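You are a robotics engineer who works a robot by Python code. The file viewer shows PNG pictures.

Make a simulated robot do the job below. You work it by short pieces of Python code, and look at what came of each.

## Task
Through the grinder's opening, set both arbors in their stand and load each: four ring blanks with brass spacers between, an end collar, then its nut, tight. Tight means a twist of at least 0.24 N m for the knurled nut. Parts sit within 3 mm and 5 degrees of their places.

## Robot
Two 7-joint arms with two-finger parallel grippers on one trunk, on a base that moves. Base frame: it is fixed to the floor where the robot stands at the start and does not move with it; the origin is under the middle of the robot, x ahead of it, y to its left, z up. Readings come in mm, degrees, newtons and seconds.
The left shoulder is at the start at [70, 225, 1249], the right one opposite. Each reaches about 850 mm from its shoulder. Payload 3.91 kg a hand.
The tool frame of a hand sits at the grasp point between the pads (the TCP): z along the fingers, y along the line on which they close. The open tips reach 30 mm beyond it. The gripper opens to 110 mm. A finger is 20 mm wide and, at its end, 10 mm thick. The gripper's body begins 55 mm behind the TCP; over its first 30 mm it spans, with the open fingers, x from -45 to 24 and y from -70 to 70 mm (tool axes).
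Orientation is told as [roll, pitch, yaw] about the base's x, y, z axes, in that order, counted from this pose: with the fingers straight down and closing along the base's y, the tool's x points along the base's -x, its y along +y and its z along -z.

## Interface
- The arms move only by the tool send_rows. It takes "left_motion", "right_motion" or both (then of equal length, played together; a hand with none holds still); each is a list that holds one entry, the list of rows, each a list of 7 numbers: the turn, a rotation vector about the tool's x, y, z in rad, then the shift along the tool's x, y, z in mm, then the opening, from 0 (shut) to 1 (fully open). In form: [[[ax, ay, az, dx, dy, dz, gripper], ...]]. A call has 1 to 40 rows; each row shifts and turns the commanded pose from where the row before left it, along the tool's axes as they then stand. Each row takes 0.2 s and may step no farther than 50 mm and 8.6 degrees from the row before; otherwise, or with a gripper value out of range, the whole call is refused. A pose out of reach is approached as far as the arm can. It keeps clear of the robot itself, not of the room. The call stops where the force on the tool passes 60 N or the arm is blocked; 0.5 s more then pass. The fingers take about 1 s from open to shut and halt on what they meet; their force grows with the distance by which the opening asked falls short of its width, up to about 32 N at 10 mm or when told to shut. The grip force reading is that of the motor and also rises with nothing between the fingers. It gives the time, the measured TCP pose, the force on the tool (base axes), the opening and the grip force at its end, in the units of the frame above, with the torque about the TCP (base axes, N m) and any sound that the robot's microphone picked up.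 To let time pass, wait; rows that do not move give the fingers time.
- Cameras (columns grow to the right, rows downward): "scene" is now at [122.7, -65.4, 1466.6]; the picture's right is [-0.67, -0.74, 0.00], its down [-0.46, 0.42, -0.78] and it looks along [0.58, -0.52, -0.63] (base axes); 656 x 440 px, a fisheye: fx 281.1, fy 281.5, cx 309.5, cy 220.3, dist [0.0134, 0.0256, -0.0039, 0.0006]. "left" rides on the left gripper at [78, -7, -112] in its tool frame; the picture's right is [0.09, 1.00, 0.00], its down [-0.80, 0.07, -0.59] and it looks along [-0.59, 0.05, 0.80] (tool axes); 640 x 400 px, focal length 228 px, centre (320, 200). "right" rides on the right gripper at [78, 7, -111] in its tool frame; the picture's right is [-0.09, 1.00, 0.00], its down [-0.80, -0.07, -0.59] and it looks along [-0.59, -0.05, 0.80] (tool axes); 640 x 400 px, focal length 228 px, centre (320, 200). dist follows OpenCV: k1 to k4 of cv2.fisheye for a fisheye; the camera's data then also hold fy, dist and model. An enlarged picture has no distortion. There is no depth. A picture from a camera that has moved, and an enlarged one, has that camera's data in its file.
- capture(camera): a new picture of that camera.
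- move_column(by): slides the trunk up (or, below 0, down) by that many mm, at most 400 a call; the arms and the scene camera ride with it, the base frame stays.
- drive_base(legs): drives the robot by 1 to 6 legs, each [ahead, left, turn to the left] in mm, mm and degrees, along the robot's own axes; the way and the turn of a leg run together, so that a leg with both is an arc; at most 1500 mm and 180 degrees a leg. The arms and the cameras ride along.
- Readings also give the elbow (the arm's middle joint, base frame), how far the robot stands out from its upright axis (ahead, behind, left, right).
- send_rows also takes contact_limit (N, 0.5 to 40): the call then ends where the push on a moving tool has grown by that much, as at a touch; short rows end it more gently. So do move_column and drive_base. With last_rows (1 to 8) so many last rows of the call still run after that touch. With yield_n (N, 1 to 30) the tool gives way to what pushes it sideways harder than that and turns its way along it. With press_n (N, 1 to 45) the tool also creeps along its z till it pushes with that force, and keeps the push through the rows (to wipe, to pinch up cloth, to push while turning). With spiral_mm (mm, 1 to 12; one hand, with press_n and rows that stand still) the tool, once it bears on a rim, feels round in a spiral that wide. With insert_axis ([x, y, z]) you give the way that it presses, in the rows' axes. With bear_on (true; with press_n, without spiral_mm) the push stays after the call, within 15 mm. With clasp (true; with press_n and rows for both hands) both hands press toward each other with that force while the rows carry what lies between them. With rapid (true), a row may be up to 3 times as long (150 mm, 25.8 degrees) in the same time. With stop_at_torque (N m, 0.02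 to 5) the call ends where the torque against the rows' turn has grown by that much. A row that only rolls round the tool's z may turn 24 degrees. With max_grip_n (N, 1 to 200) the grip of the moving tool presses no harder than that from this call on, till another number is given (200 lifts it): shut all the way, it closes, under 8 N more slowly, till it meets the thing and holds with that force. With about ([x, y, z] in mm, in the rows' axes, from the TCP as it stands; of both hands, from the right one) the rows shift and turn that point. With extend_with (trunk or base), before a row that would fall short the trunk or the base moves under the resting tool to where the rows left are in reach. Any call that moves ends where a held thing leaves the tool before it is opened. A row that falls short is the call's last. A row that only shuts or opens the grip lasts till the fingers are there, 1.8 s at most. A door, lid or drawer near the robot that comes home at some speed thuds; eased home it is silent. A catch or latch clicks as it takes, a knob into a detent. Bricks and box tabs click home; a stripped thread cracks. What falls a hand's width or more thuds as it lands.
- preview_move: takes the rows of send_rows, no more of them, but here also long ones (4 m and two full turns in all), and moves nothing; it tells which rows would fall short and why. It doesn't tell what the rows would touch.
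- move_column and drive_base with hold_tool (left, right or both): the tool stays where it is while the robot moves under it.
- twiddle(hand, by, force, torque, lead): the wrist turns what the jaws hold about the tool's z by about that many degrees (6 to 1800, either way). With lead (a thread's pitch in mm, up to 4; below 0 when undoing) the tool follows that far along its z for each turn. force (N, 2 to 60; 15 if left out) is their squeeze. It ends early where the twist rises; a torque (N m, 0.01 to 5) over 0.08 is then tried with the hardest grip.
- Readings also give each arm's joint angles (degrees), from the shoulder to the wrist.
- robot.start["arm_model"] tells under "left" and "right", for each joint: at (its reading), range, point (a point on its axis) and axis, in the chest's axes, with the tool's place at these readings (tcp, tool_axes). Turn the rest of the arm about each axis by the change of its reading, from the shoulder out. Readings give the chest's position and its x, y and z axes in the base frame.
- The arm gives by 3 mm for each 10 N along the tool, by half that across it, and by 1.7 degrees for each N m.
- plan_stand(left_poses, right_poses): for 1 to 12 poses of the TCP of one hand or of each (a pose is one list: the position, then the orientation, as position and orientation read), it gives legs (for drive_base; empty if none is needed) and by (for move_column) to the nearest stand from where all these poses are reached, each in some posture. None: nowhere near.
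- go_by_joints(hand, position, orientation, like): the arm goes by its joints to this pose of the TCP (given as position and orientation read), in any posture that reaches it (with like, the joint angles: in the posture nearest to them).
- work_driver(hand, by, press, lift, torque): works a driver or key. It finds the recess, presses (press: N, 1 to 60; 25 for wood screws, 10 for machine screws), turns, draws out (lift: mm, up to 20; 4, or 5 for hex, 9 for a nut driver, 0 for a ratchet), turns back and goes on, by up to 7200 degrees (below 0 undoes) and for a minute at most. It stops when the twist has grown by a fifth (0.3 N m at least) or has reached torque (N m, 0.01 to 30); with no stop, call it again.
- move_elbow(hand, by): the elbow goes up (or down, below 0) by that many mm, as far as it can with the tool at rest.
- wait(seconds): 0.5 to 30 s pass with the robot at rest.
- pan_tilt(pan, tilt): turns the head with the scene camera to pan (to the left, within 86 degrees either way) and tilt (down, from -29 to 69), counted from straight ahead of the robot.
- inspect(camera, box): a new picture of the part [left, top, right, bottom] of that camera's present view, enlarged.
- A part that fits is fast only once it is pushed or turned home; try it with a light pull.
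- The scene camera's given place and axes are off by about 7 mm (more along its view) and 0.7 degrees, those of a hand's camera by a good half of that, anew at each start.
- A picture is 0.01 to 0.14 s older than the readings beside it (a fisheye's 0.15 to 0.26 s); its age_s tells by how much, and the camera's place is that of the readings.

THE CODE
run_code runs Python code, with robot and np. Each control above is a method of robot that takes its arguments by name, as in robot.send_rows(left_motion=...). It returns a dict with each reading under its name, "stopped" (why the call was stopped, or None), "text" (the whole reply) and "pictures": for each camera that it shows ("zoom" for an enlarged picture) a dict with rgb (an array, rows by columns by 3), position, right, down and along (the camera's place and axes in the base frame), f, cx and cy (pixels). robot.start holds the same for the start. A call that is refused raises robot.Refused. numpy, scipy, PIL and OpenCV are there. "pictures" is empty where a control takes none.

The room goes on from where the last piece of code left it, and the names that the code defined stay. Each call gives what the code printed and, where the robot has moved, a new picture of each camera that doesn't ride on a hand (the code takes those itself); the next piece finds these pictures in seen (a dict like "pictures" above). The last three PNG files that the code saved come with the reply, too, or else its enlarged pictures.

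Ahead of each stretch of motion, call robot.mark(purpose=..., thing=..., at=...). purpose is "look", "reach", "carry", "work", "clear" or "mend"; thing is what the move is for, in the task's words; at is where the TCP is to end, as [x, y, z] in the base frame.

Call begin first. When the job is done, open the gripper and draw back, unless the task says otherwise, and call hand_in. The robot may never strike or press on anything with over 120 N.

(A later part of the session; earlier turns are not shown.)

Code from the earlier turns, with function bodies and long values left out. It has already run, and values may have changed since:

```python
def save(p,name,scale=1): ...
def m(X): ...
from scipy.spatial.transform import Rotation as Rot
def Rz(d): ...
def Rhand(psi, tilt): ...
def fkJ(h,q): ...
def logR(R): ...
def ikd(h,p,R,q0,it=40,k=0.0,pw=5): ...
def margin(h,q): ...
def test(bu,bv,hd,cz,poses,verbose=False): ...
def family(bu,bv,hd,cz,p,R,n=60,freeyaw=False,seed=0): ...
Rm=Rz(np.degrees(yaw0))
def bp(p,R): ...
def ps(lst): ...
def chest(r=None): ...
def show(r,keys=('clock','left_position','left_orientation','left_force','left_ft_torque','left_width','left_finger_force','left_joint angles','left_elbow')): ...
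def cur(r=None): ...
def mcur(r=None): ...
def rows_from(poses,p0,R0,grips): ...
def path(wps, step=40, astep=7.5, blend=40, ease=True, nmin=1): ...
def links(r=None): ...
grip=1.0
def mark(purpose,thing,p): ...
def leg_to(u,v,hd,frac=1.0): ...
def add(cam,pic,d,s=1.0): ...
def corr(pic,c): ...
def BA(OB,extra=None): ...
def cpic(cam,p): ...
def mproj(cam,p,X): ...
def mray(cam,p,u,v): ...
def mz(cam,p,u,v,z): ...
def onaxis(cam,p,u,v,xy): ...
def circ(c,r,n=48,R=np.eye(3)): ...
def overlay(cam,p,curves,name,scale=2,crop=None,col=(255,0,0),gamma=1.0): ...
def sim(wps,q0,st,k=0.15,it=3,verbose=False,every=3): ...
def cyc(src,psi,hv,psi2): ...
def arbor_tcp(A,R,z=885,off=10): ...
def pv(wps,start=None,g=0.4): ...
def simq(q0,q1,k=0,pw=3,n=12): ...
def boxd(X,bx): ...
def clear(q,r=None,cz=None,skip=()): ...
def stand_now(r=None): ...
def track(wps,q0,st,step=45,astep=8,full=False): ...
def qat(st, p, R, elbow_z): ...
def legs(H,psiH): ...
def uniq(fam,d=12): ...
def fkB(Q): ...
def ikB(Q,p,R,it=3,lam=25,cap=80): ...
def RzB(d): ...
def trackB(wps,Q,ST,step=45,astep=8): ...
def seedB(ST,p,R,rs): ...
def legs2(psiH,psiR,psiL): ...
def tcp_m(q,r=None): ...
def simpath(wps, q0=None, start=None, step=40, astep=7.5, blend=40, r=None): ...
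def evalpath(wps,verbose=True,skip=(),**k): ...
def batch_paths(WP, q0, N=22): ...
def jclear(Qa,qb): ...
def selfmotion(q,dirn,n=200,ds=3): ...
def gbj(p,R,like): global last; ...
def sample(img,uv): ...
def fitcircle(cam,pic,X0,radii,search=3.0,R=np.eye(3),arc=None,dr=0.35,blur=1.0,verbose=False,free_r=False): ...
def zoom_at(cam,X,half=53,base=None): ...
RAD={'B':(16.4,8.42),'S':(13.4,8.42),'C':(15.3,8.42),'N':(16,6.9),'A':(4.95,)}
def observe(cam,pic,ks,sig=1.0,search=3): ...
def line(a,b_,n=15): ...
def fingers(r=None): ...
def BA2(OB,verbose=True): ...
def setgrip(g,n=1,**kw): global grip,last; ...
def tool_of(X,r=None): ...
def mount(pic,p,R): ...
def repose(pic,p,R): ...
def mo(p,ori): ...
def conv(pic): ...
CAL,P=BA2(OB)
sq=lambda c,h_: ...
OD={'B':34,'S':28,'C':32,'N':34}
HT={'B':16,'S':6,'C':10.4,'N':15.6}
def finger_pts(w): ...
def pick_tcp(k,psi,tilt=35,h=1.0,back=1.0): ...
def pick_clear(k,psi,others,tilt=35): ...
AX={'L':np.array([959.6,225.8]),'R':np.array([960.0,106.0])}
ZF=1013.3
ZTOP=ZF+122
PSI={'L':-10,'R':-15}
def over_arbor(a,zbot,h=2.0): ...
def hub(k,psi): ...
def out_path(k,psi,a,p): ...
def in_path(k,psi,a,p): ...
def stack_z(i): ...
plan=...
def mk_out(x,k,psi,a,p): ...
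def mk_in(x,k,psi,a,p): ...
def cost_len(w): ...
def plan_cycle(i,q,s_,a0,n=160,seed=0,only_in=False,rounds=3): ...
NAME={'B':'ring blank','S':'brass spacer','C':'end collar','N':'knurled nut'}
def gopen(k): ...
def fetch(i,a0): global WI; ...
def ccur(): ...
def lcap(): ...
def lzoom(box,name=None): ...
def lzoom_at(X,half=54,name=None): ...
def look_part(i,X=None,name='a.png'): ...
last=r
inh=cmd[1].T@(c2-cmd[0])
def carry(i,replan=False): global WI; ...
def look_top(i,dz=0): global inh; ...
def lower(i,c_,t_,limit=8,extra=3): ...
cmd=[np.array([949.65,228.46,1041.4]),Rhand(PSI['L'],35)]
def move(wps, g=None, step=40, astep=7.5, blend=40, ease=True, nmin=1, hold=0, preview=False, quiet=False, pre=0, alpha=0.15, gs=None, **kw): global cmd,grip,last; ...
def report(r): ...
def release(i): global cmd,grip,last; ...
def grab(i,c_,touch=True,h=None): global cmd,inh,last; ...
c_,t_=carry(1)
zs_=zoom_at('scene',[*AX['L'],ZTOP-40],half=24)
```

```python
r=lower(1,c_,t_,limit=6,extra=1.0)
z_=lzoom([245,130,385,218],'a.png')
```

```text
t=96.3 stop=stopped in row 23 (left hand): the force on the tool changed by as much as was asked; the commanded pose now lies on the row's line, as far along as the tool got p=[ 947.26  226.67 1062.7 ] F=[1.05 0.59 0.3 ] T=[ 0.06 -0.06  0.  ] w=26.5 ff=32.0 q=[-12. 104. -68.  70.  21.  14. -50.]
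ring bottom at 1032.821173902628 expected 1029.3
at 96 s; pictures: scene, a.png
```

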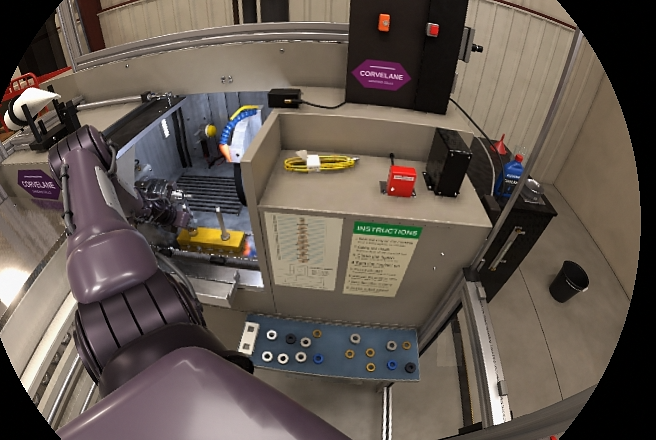

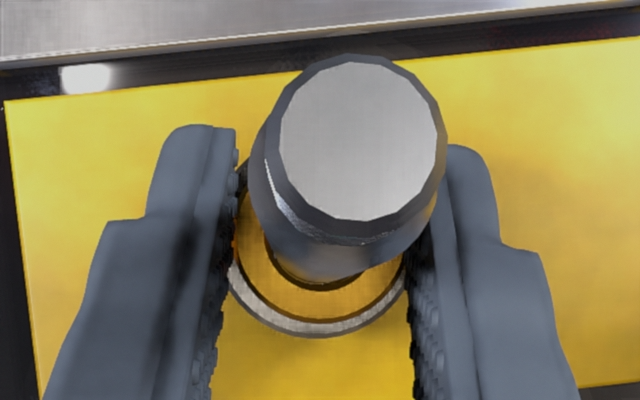

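```python
def tip_gauge(a,z_=None):
    # height of the tip in the commanded frame, from its apparent size (face radius 5.0)
    z_=z_ or lzoom_at([*AX[a],ZTOP],half=60);X=np.array([*AX[a],ZTOP]);cam=m(cpic('left',z_)['position'])
    best=None
    for dz in(-4,-2,0,2,4):
        t_,s,x=fitcircle('left',z_,X+[0,0,dz],(5.0,),dr=.08,free_r=True,search=2.5)
        if best is None or s>best[1]:best=(t_,s,x)
    t_,s,x=best;return cam+(t_-cam)*5.0/(5.0+x[2]),s
def seat_report(i):
    k,a,psi=plan[i];T_,s=tip_gauge(a);top=(cmd[0]+cmd[1]@inh)[2]
    print('tip',T_,round(s,1),'part top below tip',round(T_[2]-top,1),'expected',round(ZTOP-stack_z(i)-HT[k[0]],1))
seat_report(1)
release(1)
c_=fetch(2,'L')
```

```text
tip [ 959.43  225.25 1135.42] 2.3 part top below tip 96.6 expected 100.0
   err [-0.42 -0.05 -0.3 ] [-0.01 -0.08 -0.17]
t=97.5 stop=None p=[ 948.1  226.8 1063.4] F=[ 0.22 -0.8  -0.6 ] T=[ 0.01 -0.05 -0.01] w=36.2 ff=0.1 q=[-12. 104. -68.  70.  21.  14. -50.]
B4 (16, 21, 1490, array([-15., 106., -66.,  71.,  21.,  14., -49.]))
17 rows; margin 18 j 4 err 0.0 clear (28, 'hatch', 'hand') end [  3.  64. -78.  93.  23. -46. -75.] elbow [ 616.  116. 1292.]
   err [-0.87  0.24 -0.62] [-0.16 -0.    0.09]
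t=101.4 stop=None p=[731.95 -77.06 836.6 ] F=[ 0.17  0.1  -0.8 ] T=[-0.01  0.05 -0.02] w=42.1 ff=0.0 q=[  3.  65. -78.  94.  23. -45. -75.]
part [743.8  -77.57 797.94] off [ 0.96 -0.27 -0.13 -0.08] score 5.7
at 101 s; pictures: scene, a.png
```

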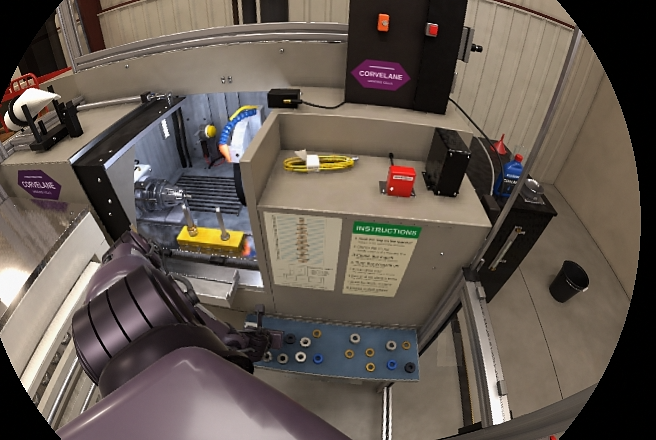

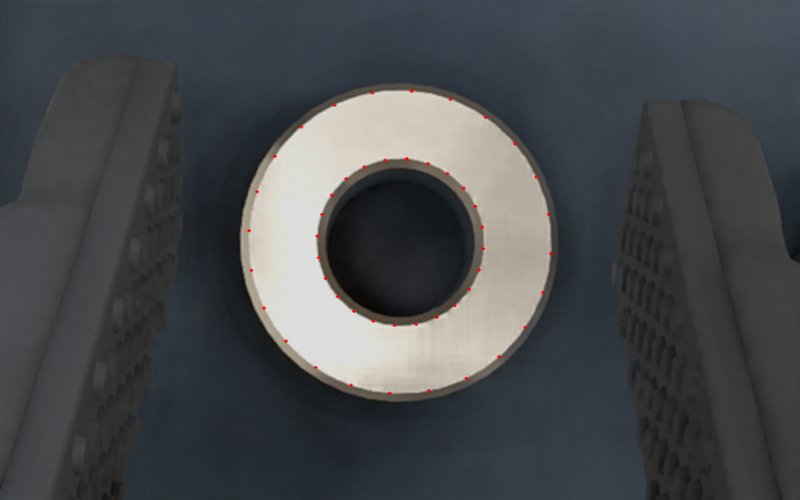

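```python
def look_part(i,X=None,name='a.png',fixz=False):
    k=plan[i][0];X=P[k] if X is None else X
    z_=lzoom_at(X);c_,s,x=fitcircle('left',z_,X,RAD[k[0]],dr=.25,free_r=True)
    cam=m(cpic('left',z_)['position']);sc=(sum(RAD[k[0]])+x[2]+x[3])/sum(RAD[k[0]]);dzc=(cam[2]-c_[2])*(1/sc-1)
    print('part',c_,'off',x,'score',round(s,1),'lower by',round(dzc,1))
    overlay('left',z_,[circ(c_,r+d,24) for r,d in zip(RAD[k[0]],x[2:])],name,1.0,gamma=.8)
    if fixz and abs(dzc)<4: cmd[0]=cmd[0]+[0,0,.8*dzc]
    return c_
c_=look_part(2,fixz=True)
c2=grab(2,c_,touch=False,h=3)
c_,t_=carry(2)
```

```text
part [743.8  -77.57 797.94] off [ 0.96 -0.27 -0.12 -0.08] score 5.8 lower by 1.4
   err [-0.5   1.09 -0.82] [-0.16 -0.    0.09]
t=102.6 stop=None p=[733.58 -76.48 813.4 ] F=[-0.48 -0.16  0.1 ] T=[-0.03  0.01 -0.01] w=42.1 ff=0.2 q=[  3.  61. -78.  87.  23. -43. -74.]
t=103.5 stop=None p=[733.59 -76.71 813.7 ] F=[-0.71 -0.17  0.1 ] T=[0.02 0.   0.01] w=32.9 ff=31.9 q=[  3.  61. -78.  87.  23. -43. -74.]
part [743.59 -77.31 797.94] off [-0.21  0.26  0.02  0.01] score 6.2 lower by -0.2
in hand [-1.42 -0.1  18.73]
18 rows; margin 16 j 2 err 0.0 clear (20, 'tray', 'hand') end [-10. 122. -74.  80.  26.  18. -42.] elbow [ 630.  107. 1578.]
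   err [-0.08  0.43 -1.76] [-0.12 -0.18 -0.06]
t=107.9 stop=None p=[ 950.07  227.79 1173.7 ] F=[-0.16  0.48 -0.8 ] T=[-0.    0.02  0.  ] w=32.9 ff=32.2 q=[ -9. 121. -75.  79.  26.  19. -43.]
ring [ 959.59  225.87 1159.04] [-0.    0.01  0.01  0.01] 5.5 | tip [ 959.95  224.98 1135.3 ] [ 0.36 -0.88  0.07] 2.6 | tip-ring [ 0.36 -0.88]
at 108 s; pictures: scene, b.png, a.png
```

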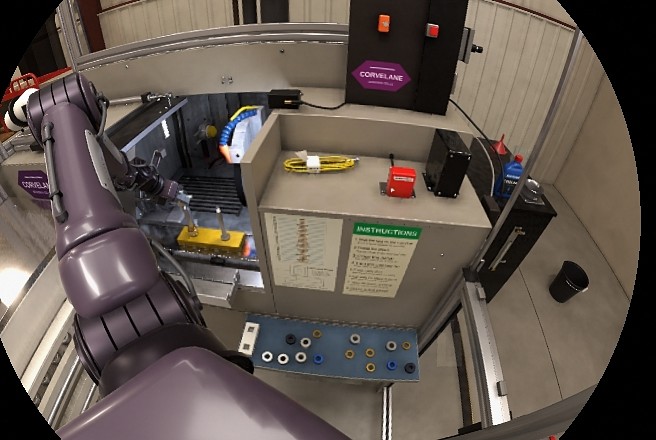

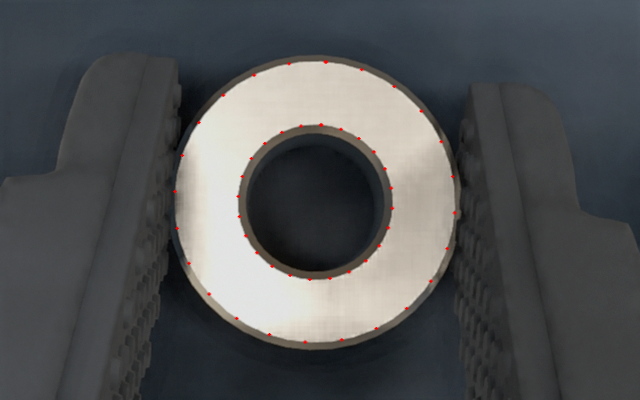

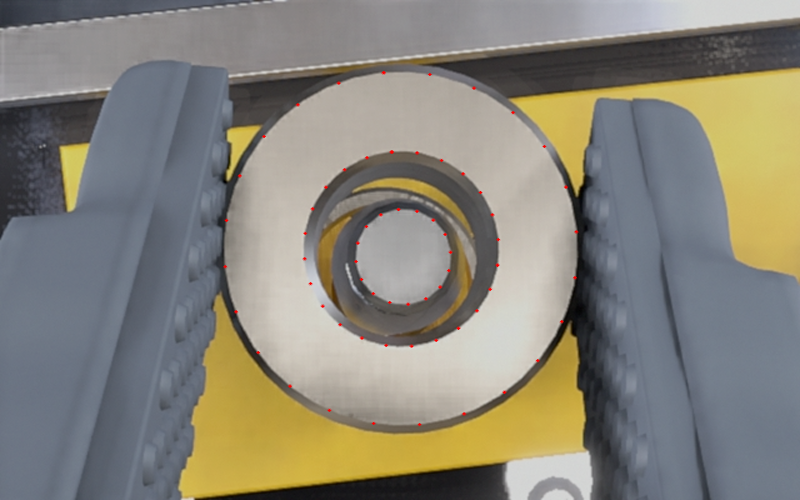

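```python
r=lower(2,c_,t_,limit=6,extra=0.0)
seat_report(2)
zs_=zoom_at('scene',[*AX['L'],ZF+50],half=22);save(zs_,'b.png')
```

```text
t=112.9 stop=stopped in row 22 (left hand): the force on the tool changed by as much as was asked; the commanded pose now lies on the row's line, as far along as the tool got p=[ 951.42  226.6  1073.4 ] F=[-0.91  1.21 -0.3 ] T=[0.02 0.06 0.04] w=32.9 ff=31.9 q=[-12. 106. -68.  70.  21.  15. -50.]
ring bottom at 1041.2576367981826 expected 1035.3
tip [ 960.09  225.07 1135.  ] 2.3 part top below tip 77.8 expected 84.0
at 113 s; pictures: scene, b.png
```

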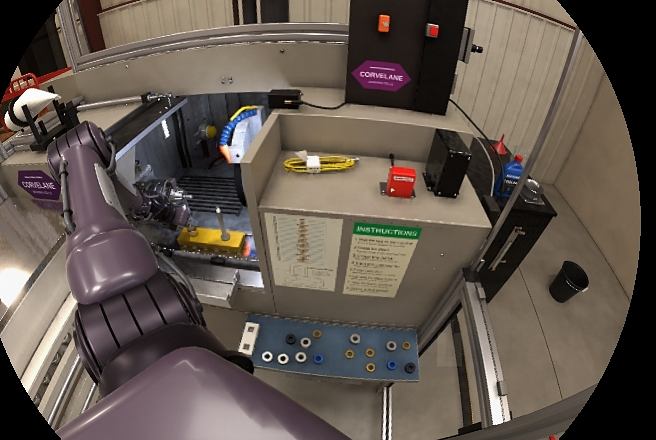

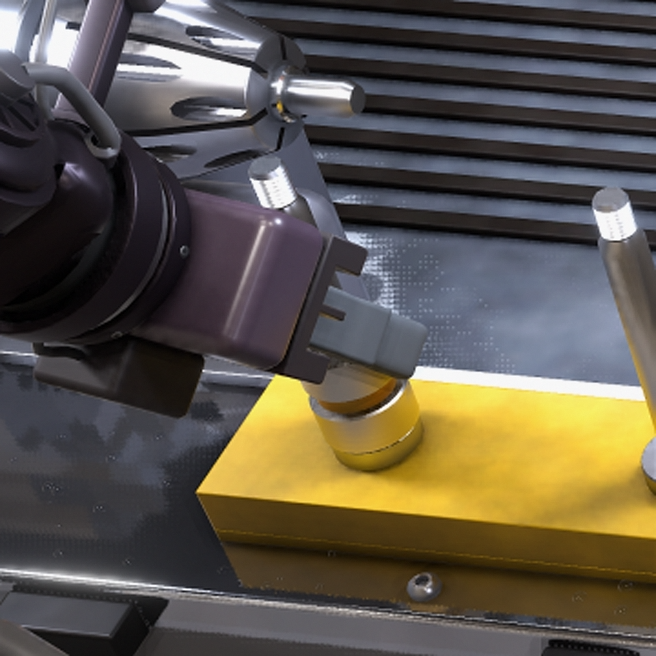

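```python
HT={'B':18,'S':8,'C':12.3,'N':17}
def stack_z(i): return ZF+sum([18,8,18,8,18,8,18,12.3][:i%8])
release(2)
c_=fetch(3,'L')
c_=look_part(3,fixz=True)
```

```text
err [0.51 0.39 0.8 ] [-0.08 -0.06 -0.05]
t=113.8 stop=None p=[ 951.    226.94 1075.2 ] F=[ 0.25  0.37 -0.5 ] T=[0.   0.01 0.02] w=41.8 ff=0.1 q=[-12. 106. -68.  70.  21.  15. -50.]
S3 (17, 23, 1881, array([-12., 109., -69.,  73.,  22.,  14., -48.]))
22 rows; margin 19 j 4 err 0.0 clear (29, 'hatch', 'hand') end [  15.   36.  -75.   84.   18.  -53. -102.] elbow [ 603.    0. 1198.]
   err [-0.29  0.73 -1.52] [-0.16  0.27 -0.17]
t=119.3 stop=None p=[ 704.64 -329.17  835.7 ] F=[ 0.26 -0.66 -0.7 ] T=[-0.03  0.03  0.  ] w=35.6 ff=0.0 q=[  15.   37.  -74.   84.   18.  -52. -101.]
part [ 715.01 -335.43  787.87] off [ 0.67 -2.1  -0.01  0.03] score 5.3 lower by -0.2
part [ 715.01 -335.43  787.87] off [ 0.67 -2.1  -0.01  0.04] score 5.3 lower by -0.2
at 119 s; pictures: scene, a.png
```

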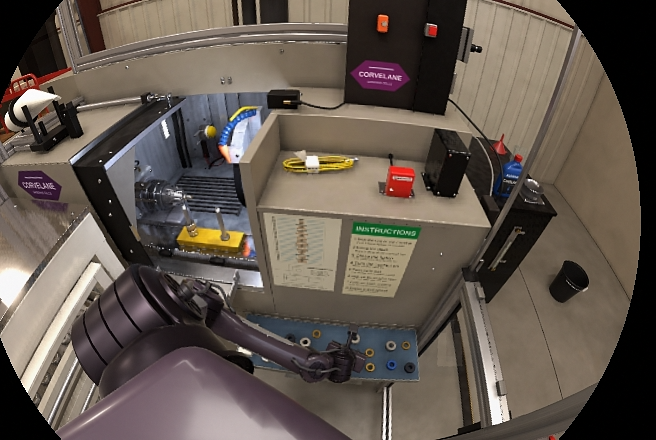

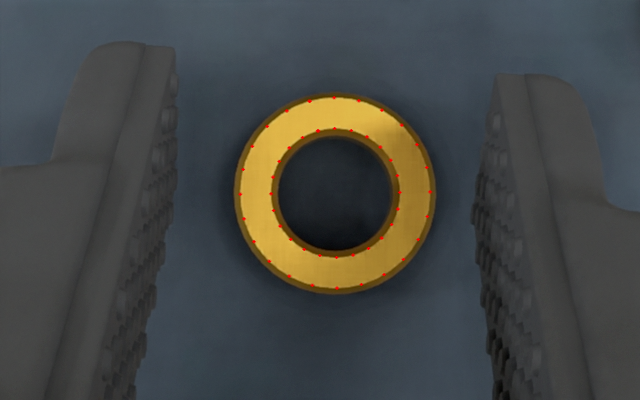

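```python
c2=grab(3,c_,touch=False,h=1.2)
c_,t_=carry(3)
```

```text
err [ 0.37  1.08 -0.82] [-0.09  0.24 -0.11]
t=121.3 stop=None p=[ 706.25 -331.02  811.6 ] F=[-0.2  -0.46 -0.2 ] T=[0.02 0.02 0.04] w=35.6 ff=0.0 q=[  15.   34.  -75.   78.   18.  -48. -100.]
t=122.1 stop=None p=[ 705.04 -331.93  812.2 ] F=[ 0.48 -0.65 -0.8 ] T=[-0.   -0.01  0.02] w=26.5 ff=31.9 q=[  15.   34.  -76.   77.   19.  -49. -101.]
part [ 714.69 -335.08  787.87] off [-0.32  0.35 -0.09 -0.02] score 5.7 lower by 0.8
in hand [-6.38 -0.06 25.35]
22 rows; margin 18 j 4 err 0.0 clear (23, 'tray', 'hand') end [ -8. 121. -74.  79.  24.  19. -43.] elbow [ 627.  110. 1578.]
   err [-2.19  1.46  0.77] [-0.08  0.01  0.14]
t=127.0 stop=None p=[ 948.23  228.82 1176.5 ] F=[ 0.03  0.36 -0.2 ] T=[ 0.01 -0.02  0.  ] w=26.5 ff=31.9 q=[ -6. 121. -75.  80.  23.  19. -44.]
ring [ 959.3   226.01 1151.42] [ 0.03 -0.01 -0.1  -0.01] 4.9 | tip [ 961.49  224.33 1135.3 ] [ 2.19 -1.68  0.04] 2.6 | tip-ring [ 2.19 -1.68]
at 127 s; pictures: scene, b.png, a.png
```

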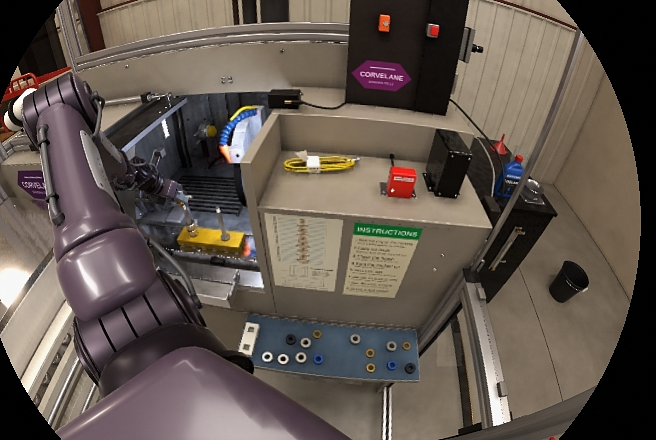

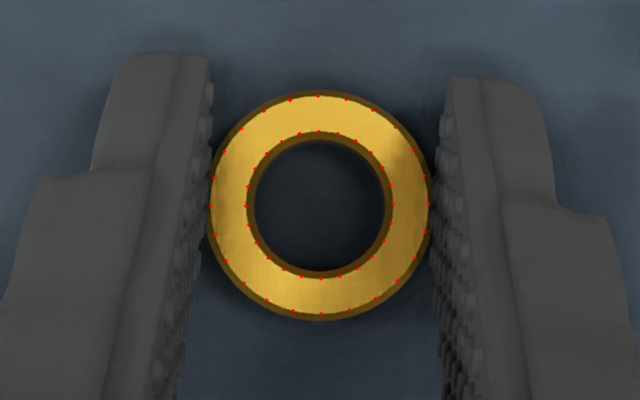

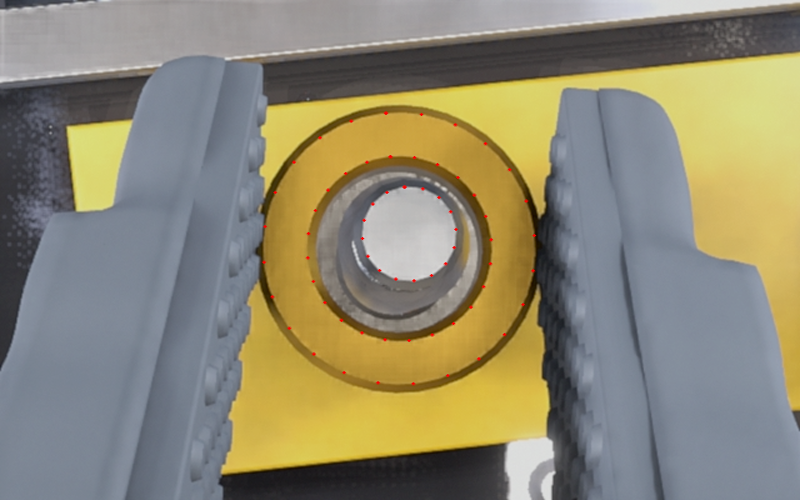

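```python
def put(i,c_,t_):
    global cmd
    k,a,psi=plan[i];cmd[0]=cmd[0]-np.r_[t_[:2]-AX[a],0]*.8
    r=lower(i,c_,t_,limit=6,extra=1.0)
    T_,s=tip_gauge(a);top=(cmd[0]+cmd[1]@inh)[2];ex=ZTOP-stack_z(i)-HT[k[0]]
    print('tip',T_,round(s,1),'part top below tip',round(T_[2]-top,1),'expected',round(ex,1))
    return T_[2]-top-ex
e=put(3,c_,t_)
if abs(e)<2.5:
    release(3);c_=fetch(4,'L');c_=look_part(4,fixz=True)
```

```text
err [ 1.63 -1.19  0.47] [-0.01 -0.1   0.18]
t=131.6 stop=None p=[ 952.4   225.88 1089.2 ] F=[-0.71  1.67  1.9 ] T=[ 0.08 -0.02  0.01] w=26.5 ff=31.9 q=[ -9. 108. -70.  72.  20.  15. -50.]
ring bottom at 1056.7886885740095 expected 1057.3
tip [ 960.68  225.38 1133.41] 2.1 part top below tip 69.1 expected 70.0
   err [ 0.14 -1.    0.77] [ 0.09 -0.02  0.14]
t=133.2 stop=None p=[ 950.91  226.08 1090.5 ] F=[-0.6  -0.57  0.  ] T=[ 0.   -0.01  0.01] w=36.3 ff=0.1 q=[ -9. 108. -70.  73.  20.  15. -49.]
B7 (18, 26, 1854, array([-14., 110., -69.,  74.,  23.,  14., -47.]))
22 rows; margin 18 j 4 err 0.0 clear (28, 'tray', 'hand') end [ 21.  34. -73.  76.   8. -53. -92.] elbow [ 618.  -25. 1202.]
   err [ 0.86 -1.29 -2.42] [ 0.29 -0.18  0.03]
t=138.6 stop=None p=[ 757.78 -346.02  834.8 ] F=[-0.17  0.71  0.9 ] T=[ 0.01  0.   -0.01] w=42.5 ff=0.1 q=[ 20.  34. -72.  76.   9. -52. -93.]
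part [ 765.65 -348.54  797.91] off [-0.95 -1.22  0.05  0.02] score 5.9 lower by -0.6
part [ 765.64 -348.54  797.91] off [-0.96 -1.22  0.06  0.02] score 5.9 lower by -0.6
at 139 s; pictures: scene, a.png
```

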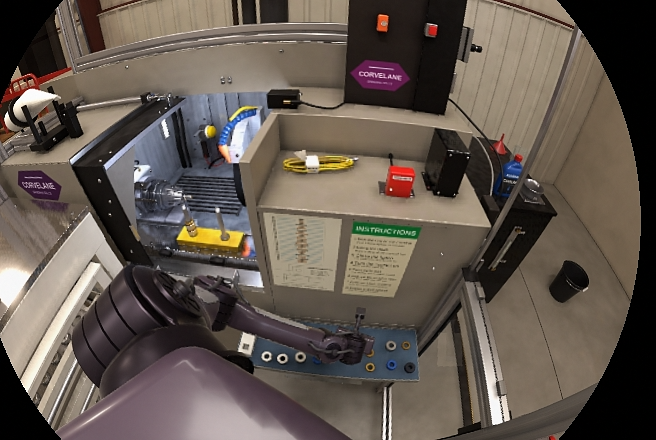

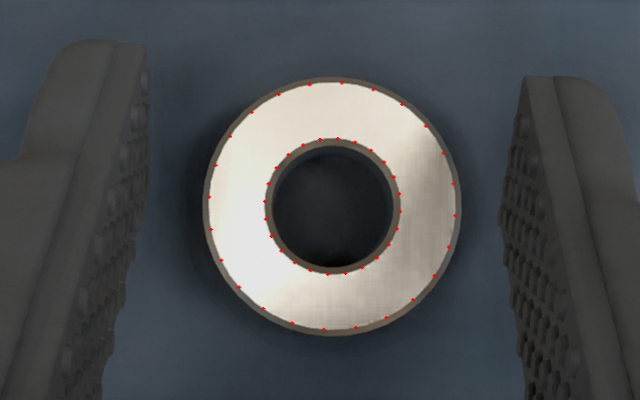

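```python
def fetch(i,a0):
    global WI
    k,a,psi=plan[i];(wo,WI),inf=plan_cycle(i,np.array(last['left_joint angles']),tuple(cmd),a0);print(k,inf)
    mg,cl,Qs=evalpath(wo[0],start=tuple(cmd),blend=wo[1],skip=('shelf','stand'));assert mg>8 and cl[0]>10
    mark('reach',NAME[k[0]],wo[0][-1][0]);g0=grip
    r=move(wo[0],blend=wo[1],alpha=.25,gs=lambda ps_:[g0]*4+[gopen(k)]*(len(ps_)-4));assert r['stopped'] is None
    return look_part(i,fixz=True,name='c.png')
def cycle(i,c_,nxt=True):
    k,a,psi=plan[i];assert np.linalg.norm(c_[:2]-P[k][:2])<4.5
    grab(i,c_,touch=False,h={'B':3,'S':1.0,'C':2}[k[0]])
    c_,t_=carry(i);assert np.linalg.norm((t_-c_)[:2])<3.5
    e=put(i,c_,t_)
    assert abs(e)<2.5,e
    release(i)
    if nxt: return fetch(i+1,a)
zs_=zoom_at('scene',[*AX['L'],ZF+60],half=20);save(zs_,'d.png')
c_=cycle(4,c_)
zs_=zoom_at('scene',[*AX['L'],ZF+60],half=20);save(zs_,'d.png')
```

```text
err [ 0.78 -0.3  -1.02] [ 0.29 -0.18  0.03]
t=139.7 stop=None p=[ 757.03 -346.33  813.2 ] F=[0.81 0.8  1.2 ] T=[-0.01 -0.03  0.01] w=42.5 ff=0.0 q=[ 21.  31. -73.  70.  10. -49. -93.]
t=140.5 stop=None p=[ 758.46 -346.21  814.1 ] F=[-0.17  0.71 -0.2 ] T=[-0.01  0.02 -0.01] w=32.8 ff=31.8 q=[ 21.  31. -73.  71.  10. -49. -93.]
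part [ 766.18 -348.6   797.91] off [ 0.53 -0.06 -0.08 -0.05] score 6.3 lower by 0.9
in hand [-0.98 -0.08 19.04]
23 rows; margin 18 j 2 err 0.0 clear (30, 'wallR', 'hand') end [-12. 122. -74.  80.  27.  18. -41.] elbow [ 634.  103. 1580.]
   err [-0.57 -2.78  1.84] [-0.11 -0.18  0.14]
t=146.4 stop=None p=[ 949.05  224.69 1179.3 ] F=[-0.78 -0.44 -0.7 ] T=[0.01 0.03 0.  ] w=32.8 ff=32.1 q=[-11. 122. -74.  80.  27.  18. -41.]
ring [ 959.56  225.37 1161.58] [ 0.04 -0.01 -0.09 -0.04] 5.4 | tip [ 959.1   226.85 1135.3 ] [-0.46  1.48  0.01] 2.1 | tip-ring [-0.46  1.48]
   err [ 0.07 -0.2   2.74] [-0.1  -0.16  0.12]
t=150.0 stop=None p=[ 949.54  227.49 1101.2 ] F=[-0.99 -1.7   2.1 ] T=[-0.02 -0.01  0.  ] w=32.8 ff=31.3 q=[-14. 110. -69.  73.  24.  15. -46.]
ring bottom at 1067.0720404283404 expected 1065.3
tip [ 959.54  225.96 1133.12] 2.1 part top below tip 50.8 expected 52.0
   err [ 1.44  1.03 -0.86] [-0.08 -0.06  0.22]
t=151.0 stop=None p=[ 950.92  228.72 1098.6 ] F=[0.11 0.41 0.4 ] T=[-0.01 -0.02 -0.01] w=41.7 ff=0.1 q=[-14. 110. -69.  73.  24.  15. -46.]
S1 (16, 18, 1630, array([-14., 113., -70.,  75.,  24.,  15., -45.]))
19 rows; margin 17 j 4 err 0.0 clear (18, 'low', 'hand') end [ 12.  54. -72.  87.  11. -37. -96.] elbow [ 623.   71. 1254.]
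   err [-0.17  0.6  -1.02] [ 0.15 -0.07  0.11]
t=155.9 stop=None p=[ 765.04 -216.73  836.2 ] F=[0.75 0.3  0.1 ] T=[-0.02 -0.    0.  ] w=36.0 ff=0.2 q=[ 11.  54. -72.  87.  12. -36. -97.]
part [ 774.04 -223.51  787.86] off [-0.25 -1.95 -0.05  0.01] score 5.3 lower by 0.3
at 156 s; pictures: scene, a.png, c.png, d.png
```

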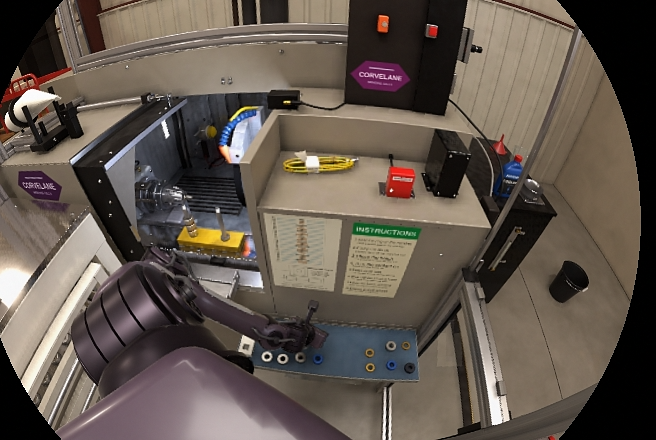

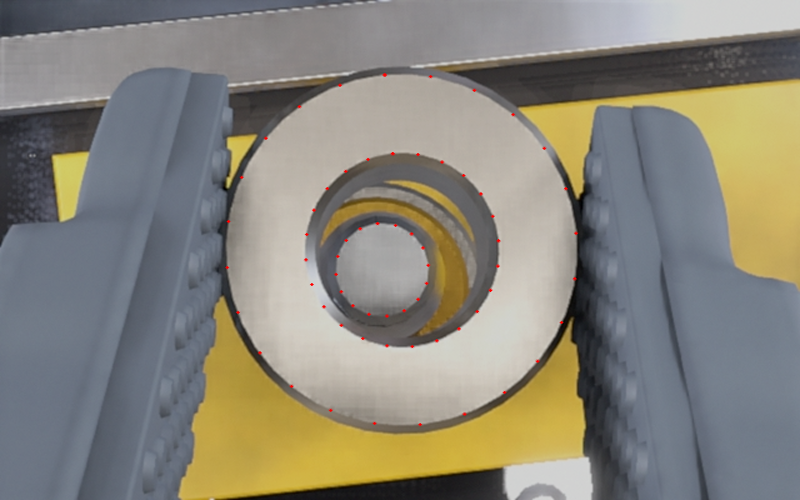

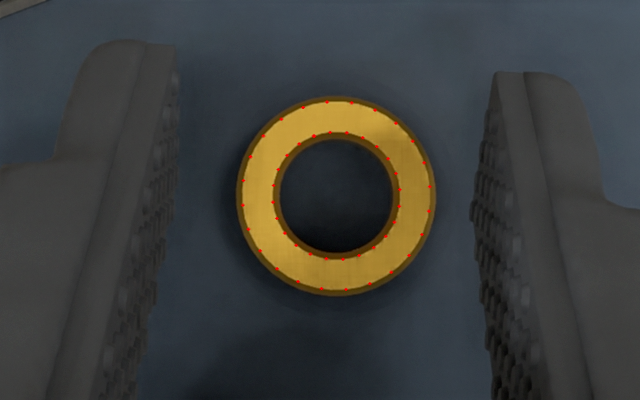

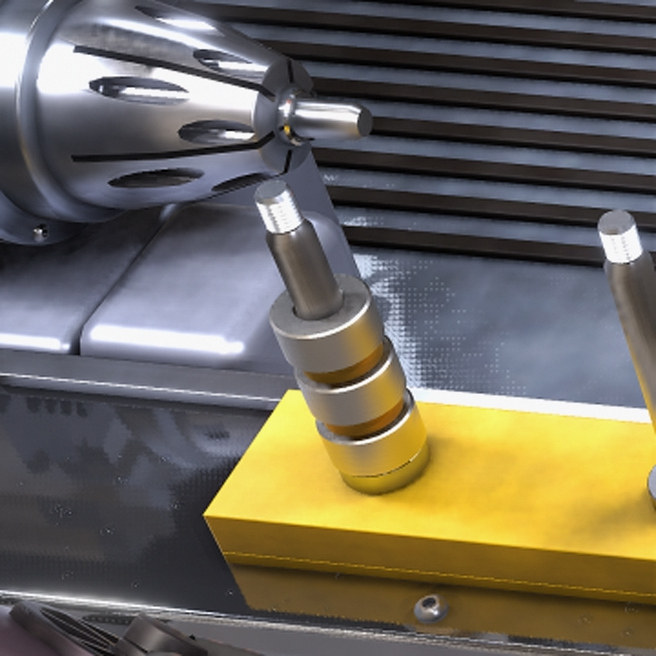

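```python
c_=cycle(5,c_)
```

```text
err [ 0.83  0.84 -0.82] [ 0.07 -0.03  0.06]
t=157.0 stop=None p=[ 766.06 -218.56  811.4 ] F=[-0.73  0.28  0.4 ] T=[ 0.03 -0.01  0.03] w=36.0 ff=0.0 q=[ 11.  50. -72.  80.  13. -34. -98.]
t=157.8 stop=None p=[ 765.94 -218.75  811.5 ] F=[ 0.56 -0.38  0.5 ] T=[-0.01 -0.02  0.02] w=26.6 ff=31.7 q=[ 11.  50. -72.  80.  13. -34. -98.]
part [ 775.12 -223.76  787.86] off [ 1.08 -0.26 -0.08 -0.  ] score 5.6 lower by 0.6
in hand [-5.1  -0.05 26.02]
20 rows; margin 17 j 4 err 0.0 clear (18, 'low', 'hand') end [-12. 122. -74.  79.  27.  18. -41.] elbow [ 634.  104. 1580.]
   err [-0.9   0.8  -0.64] [-0.  -0.  -0.1]
t=162.5 stop=None p=[ 948.11  228.41 1174.9 ] F=[ 0.76 -0.95 -0.6 ] T=[-0.04 -0.01  0.  ] w=26.6 ff=32.2 q=[-10. 122. -74.  80.  26.  18. -42.]
ring [ 959.5   225.91 1151.2 ] [ 0.04 -0.01 -0.09  0.  ] 5.0 | tip [ 960.04  226.45 1135.3 ] [0.54 0.54 0.04] 2.6 | tip-ring [0.54 0.54]
   err [-0.83  0.03  1.96] [-0.08  0.01 -0.14]
t=165.4 stop=None p=[ 948.23  227.79 1116.5 ] F=[-0.99  0.13  2.4 ] T=[-0.04  0.01  0.01] w=26.6 ff=32.0 q=[-12. 112. -71.  74.  24.  16. -46.]
ring bottom at 1084.257209745351 expected 1083.3
tip [ 959.85  225.75 1133.7 ] 2.1 part top below tip 43.4 expected 44.0
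   err [ 0.44 -0.17 -1.24] [-0.08  0.01  0.06]
t=166.7 stop=None p=[ 949.5   227.58 1114.3 ] F=[ 0.92  0.4  -0.2 ] T=[ 0.   -0.02  0.01] w=35.7 ff=0.2 q=[-12. 112. -71.  75.  24.  16. -46.]
B3 (18, 24, 1592, array([-12., 115., -71.,  76.,  24.,  15., -45.]))
18 rows; margin 19 j 4 err 0.0 clear (25, 'tray', 'hand') end [   2.   61.  -77.   95.   23.  -24. -115.] elbow [ 608.  112. 1280.]
   err [-0.36 -0.72 -0.72] [ 0.12 -0.12 -0.09]
t=171.5 stop=None p=[ 674.81 -176.31  836.5 ] F=[-0.37  0.25  0.1 ] T=[ 0.03 -0.02  0.  ] w=41.5 ff=0.1 q=[   0.   62.  -76.   95.   23.  -24. -115.]
part [ 683.29 -183.9   797.94] off [ 1.04 -1.23 -0.07 -0.06] score 6.2 lower by 0.9
at 171 s; pictures: scene, b.png, a.png, c.png
```

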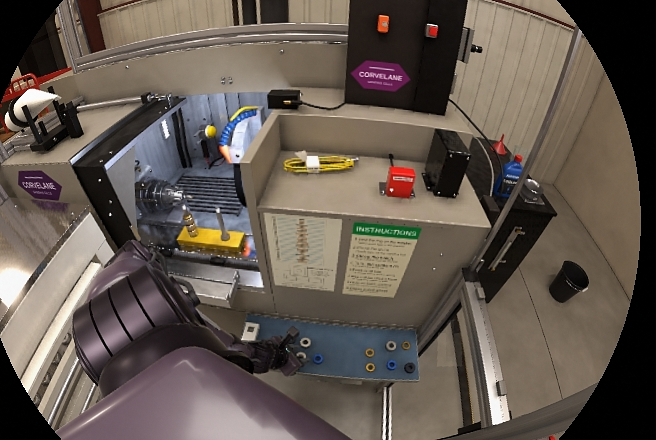

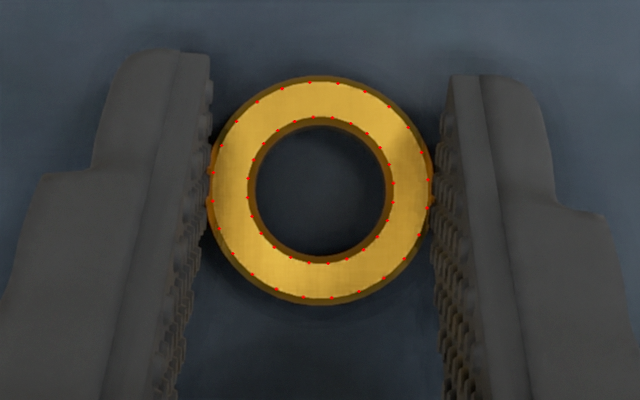

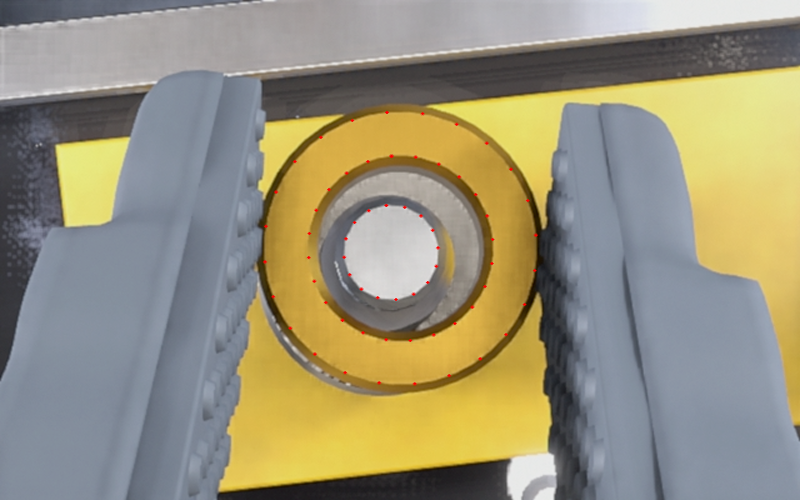

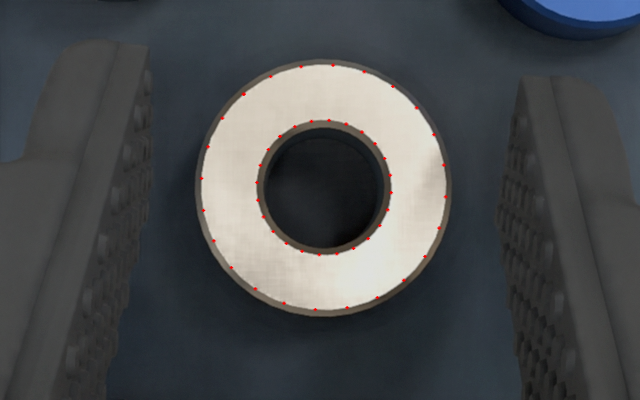

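```python
RAD['C']=(15.15,8.9)
c_=cycle(6,c_)
```

```text
err [0.99 1.6  0.08] [ 0.12 -0.12 -0.09]
t=172.8 stop=None p=[ 677.41 -175.43  814.3 ] F=[ 0.95 -0.27  0.1 ] T=[-0.   -0.01  0.01] w=41.5 ff=0.1 q=[   1.   58.  -76.   89.   23.  -21. -115.]
t=174.0 stop=None p=[ 677.52 -175.83  814.2 ] F=[-0.16  0.48  0.7 ] T=[ 0.03 -0.03  0.01] w=33.4 ff=31.5 q=[   1.   58.  -76.   89.   22.  -21. -115.]
part [ 683.53 -183.64  797.94] off [0.24 0.26 0.06 0.02] score 6.6 lower by -0.5
in hand [-1.34 -0.07 18.95]
19 rows; margin 19 j 4 err 0.0 clear (23, 'tray', 'hand') end [-11. 122. -73.  80.  26.  18. -41.] elbow [ 632.  106. 1581.]
   err [-0.58  0.56 -0.29] [ 0.32 -0.06  0.23]
t=178.5 stop=None p=[ 949.39  227.98 1177.3 ] F=[-0.56 -0.43 -0.3 ] T=[-0.    0.04  0.  ] w=33.4 ff=32.0 q=[-11. 122. -74.  79.  27.  18. -42.]
ring [ 959.52  225.9  1161.26] [ 0.01 -0.01  0.05  0.03] 5.4 | tip [ 960.28  223.99 1135.3 ] [ 0.76 -1.91  0.06] 2.3 | tip-ring [ 0.76 -1.91]
   err [2.2  0.04 0.11] [-0.05  0.01  0.07]
t=180.9 stop=None p=[ 952.29  227.09 1124.7 ] F=[-0.96  1.3   4.6 ] T=[ 0.04  0.08 -0.01] w=33.4 ff=31.8 q=[-13. 114. -71.  75.  24.  16. -44.]
ring bottom at 1090.407338530037 expected 1091.3
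tip [ 959.61  225.48 1134.4 ] 2.1 part top below tip 26.1 expected 26.0
   err [ 0.93 -0.56 -0.69] [ 0.03 -0.01  0.02]
t=182.2 stop=None p=[ 951.03  226.49 1124.9 ] F=[ 0.07  0.5  -1.  ] T=[0.01 0.03 0.04] w=42.3 ff=0.1 q=[-13. 114. -71.  76.  24.  16. -45.]
C1 (17, 26, 1613, array([-13., 117., -71.,  78.,  26.,  16., -43.]))
20 rows; margin 18 j 4 err 0.0 clear (28, 'hatch', 'hand') end [   7.   49.  -79.   93.   29.  -48. -103.] elbow [ 600.   65. 1231.]
   err [ 1.13 -2.34 -0.62] [-0.12  0.15 -0.01]
t=186.8 stop=None p=[ 678.11 -234.9   836.6 ] F=[-0.98 -0.09 -0.2 ] T=[0. 0. 0.] w=40.0 ff=0.1 q=[   7.   49.  -79.   93.   28.  -48. -102.]
part [ 686.32 -235.87  792.33] off [-0.07  0.12 -0.04 -0.01] score 4.1 lower by 0.4
at 187 s; pictures: scene, b.png, a.png, c.png
```

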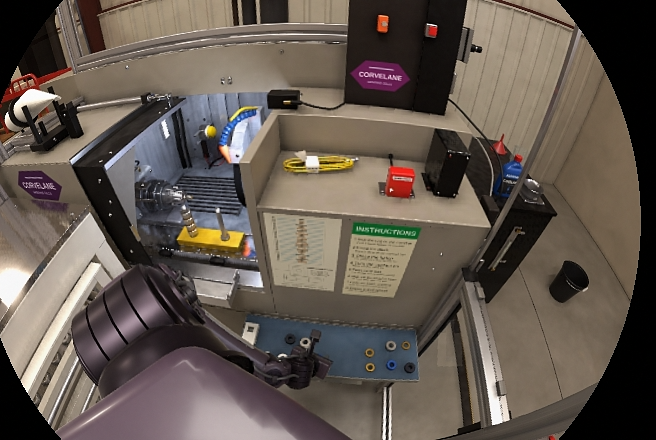

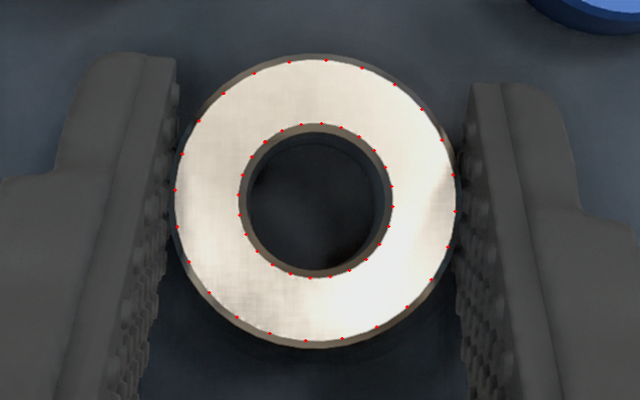

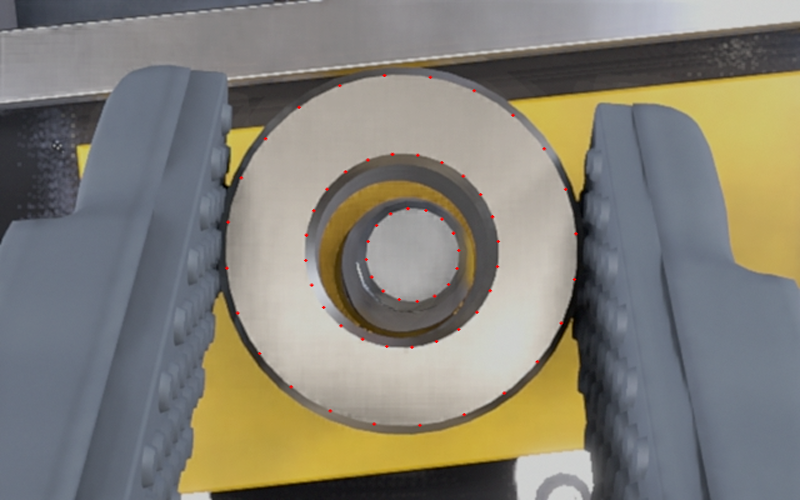

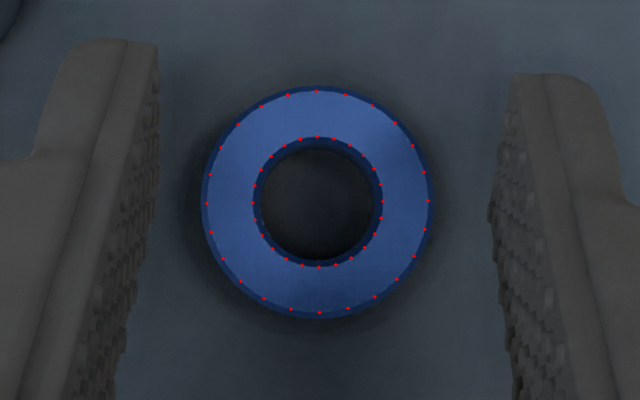

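```python
c_=cycle(7,c_)
zs_=zoom_at('scene',[*AX['L'],ZF+60],half=20);save(zs_,'d.png')
```

```text
err [ 0.26  0.04 -0.02] [ 0.07  0.19 -0.1 ]
t=187.9 stop=None p=[ 677.45 -232.51  813.2 ] F=[0.21 0.23 0.6 ] T=[-0.04  0.    0.02] w=40.0 ff=0.1 q=[   7.   46.  -79.   87.   28.  -45. -101.]
t=188.9 stop=None p=[ 676.91 -231.33  811.9 ] F=[-0.68  0.19  1.1 ] T=[-0.01  0.    0.02] w=30.2 ff=32.1 q=[   7.   46.  -79.   87.   28.  -45. -101.]
part [ 686.97 -236.    792.33] off [ 0.65 -0.13 -0.07 -0.02] score 4.5 lower by 0.6
in hand [-3.51 -0.08 23.04]
20 rows; margin 18 j 2 err 0.0 clear (29, 'tray', 'hand') end [-12. 122. -74.  79.  27.  18. -41.] elbow [ 633.  104. 1579.]
   err [-1.37 -0.18 -0.29] [ 0.  -0.   0.2]
t=193.6 stop=None p=[ 948.03  227.33 1176.2 ] F=[ 0.22  0.01 -1.9 ] T=[ 0.02 -0.01  0.01] w=30.2 ff=32.4 q=[-11. 122. -74.  80.  27.  18. -41.]
ring [ 959.41  225.78 1155.56] [ 0.01 -0.    0.62 -0.02] 4.9 | tip [ 960.93  225.37 1135.3 ] [ 1.52 -0.41  0.04] 2.5 | tip-ring [ 1.52 -0.41]
   err [ 2.11 -1.43  0.41] [0.   0.   0.17]
t=195.4 stop=None p=[ 951.77  225.99 1141.9 ] F=[-1.5   0.42  3.5 ] T=[-0.03  0.07 -0.01] w=30.2 ff=32.0 q=[-13. 117. -72.  77.  26.  16. -43.]
ring bottom at 1108.7141394180871 expected 1109.3
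tip [ 959.85  225.84 1134.08] 2.0 part top below tip 13.5 expected 13.7
   err [ 1.79 -1.27  0.71] [0.   0.   0.07]
t=196.8 stop=None p=[ 951.44  226.15 1143.2 ] F=[ 0.74 -0.5  -0.4 ] T=[-0.    0.01  0.02] w=40.5 ff=0.0 q=[-13. 117. -72.  77.  26.  16. -43.]
B5 (14, 20, 1714, array([-11., 105., -55.,  85.,   7.,   3., -61.]))
20 rows; margin 22 j 4 err 0.0 clear (28, 'hatch', 'hand') end [  10.   63.  -78.   89.   11.  -14. -115.] elbow [ 629.  103. 1292.]
   err [ 0.65 -0.99 -0.82] [-0.06  0.26  0.03]
t=201.3 stop=None p=[ 729.69 -182.56  836.4 ] F=[-0.88 -0.27 -0.5 ] T=[ 0.01  0.   -0.01] w=41.9 ff=0.1 q=[  10.   64.  -78.   89.   11.  -13. -115.]
part [ 734.7  -189.    797.94] off [-0.09  0.77 -0.   -0.02] score 6.1 lower by 0.2
at 201 s; pictures: scene, a.png, c.png, d.png
```

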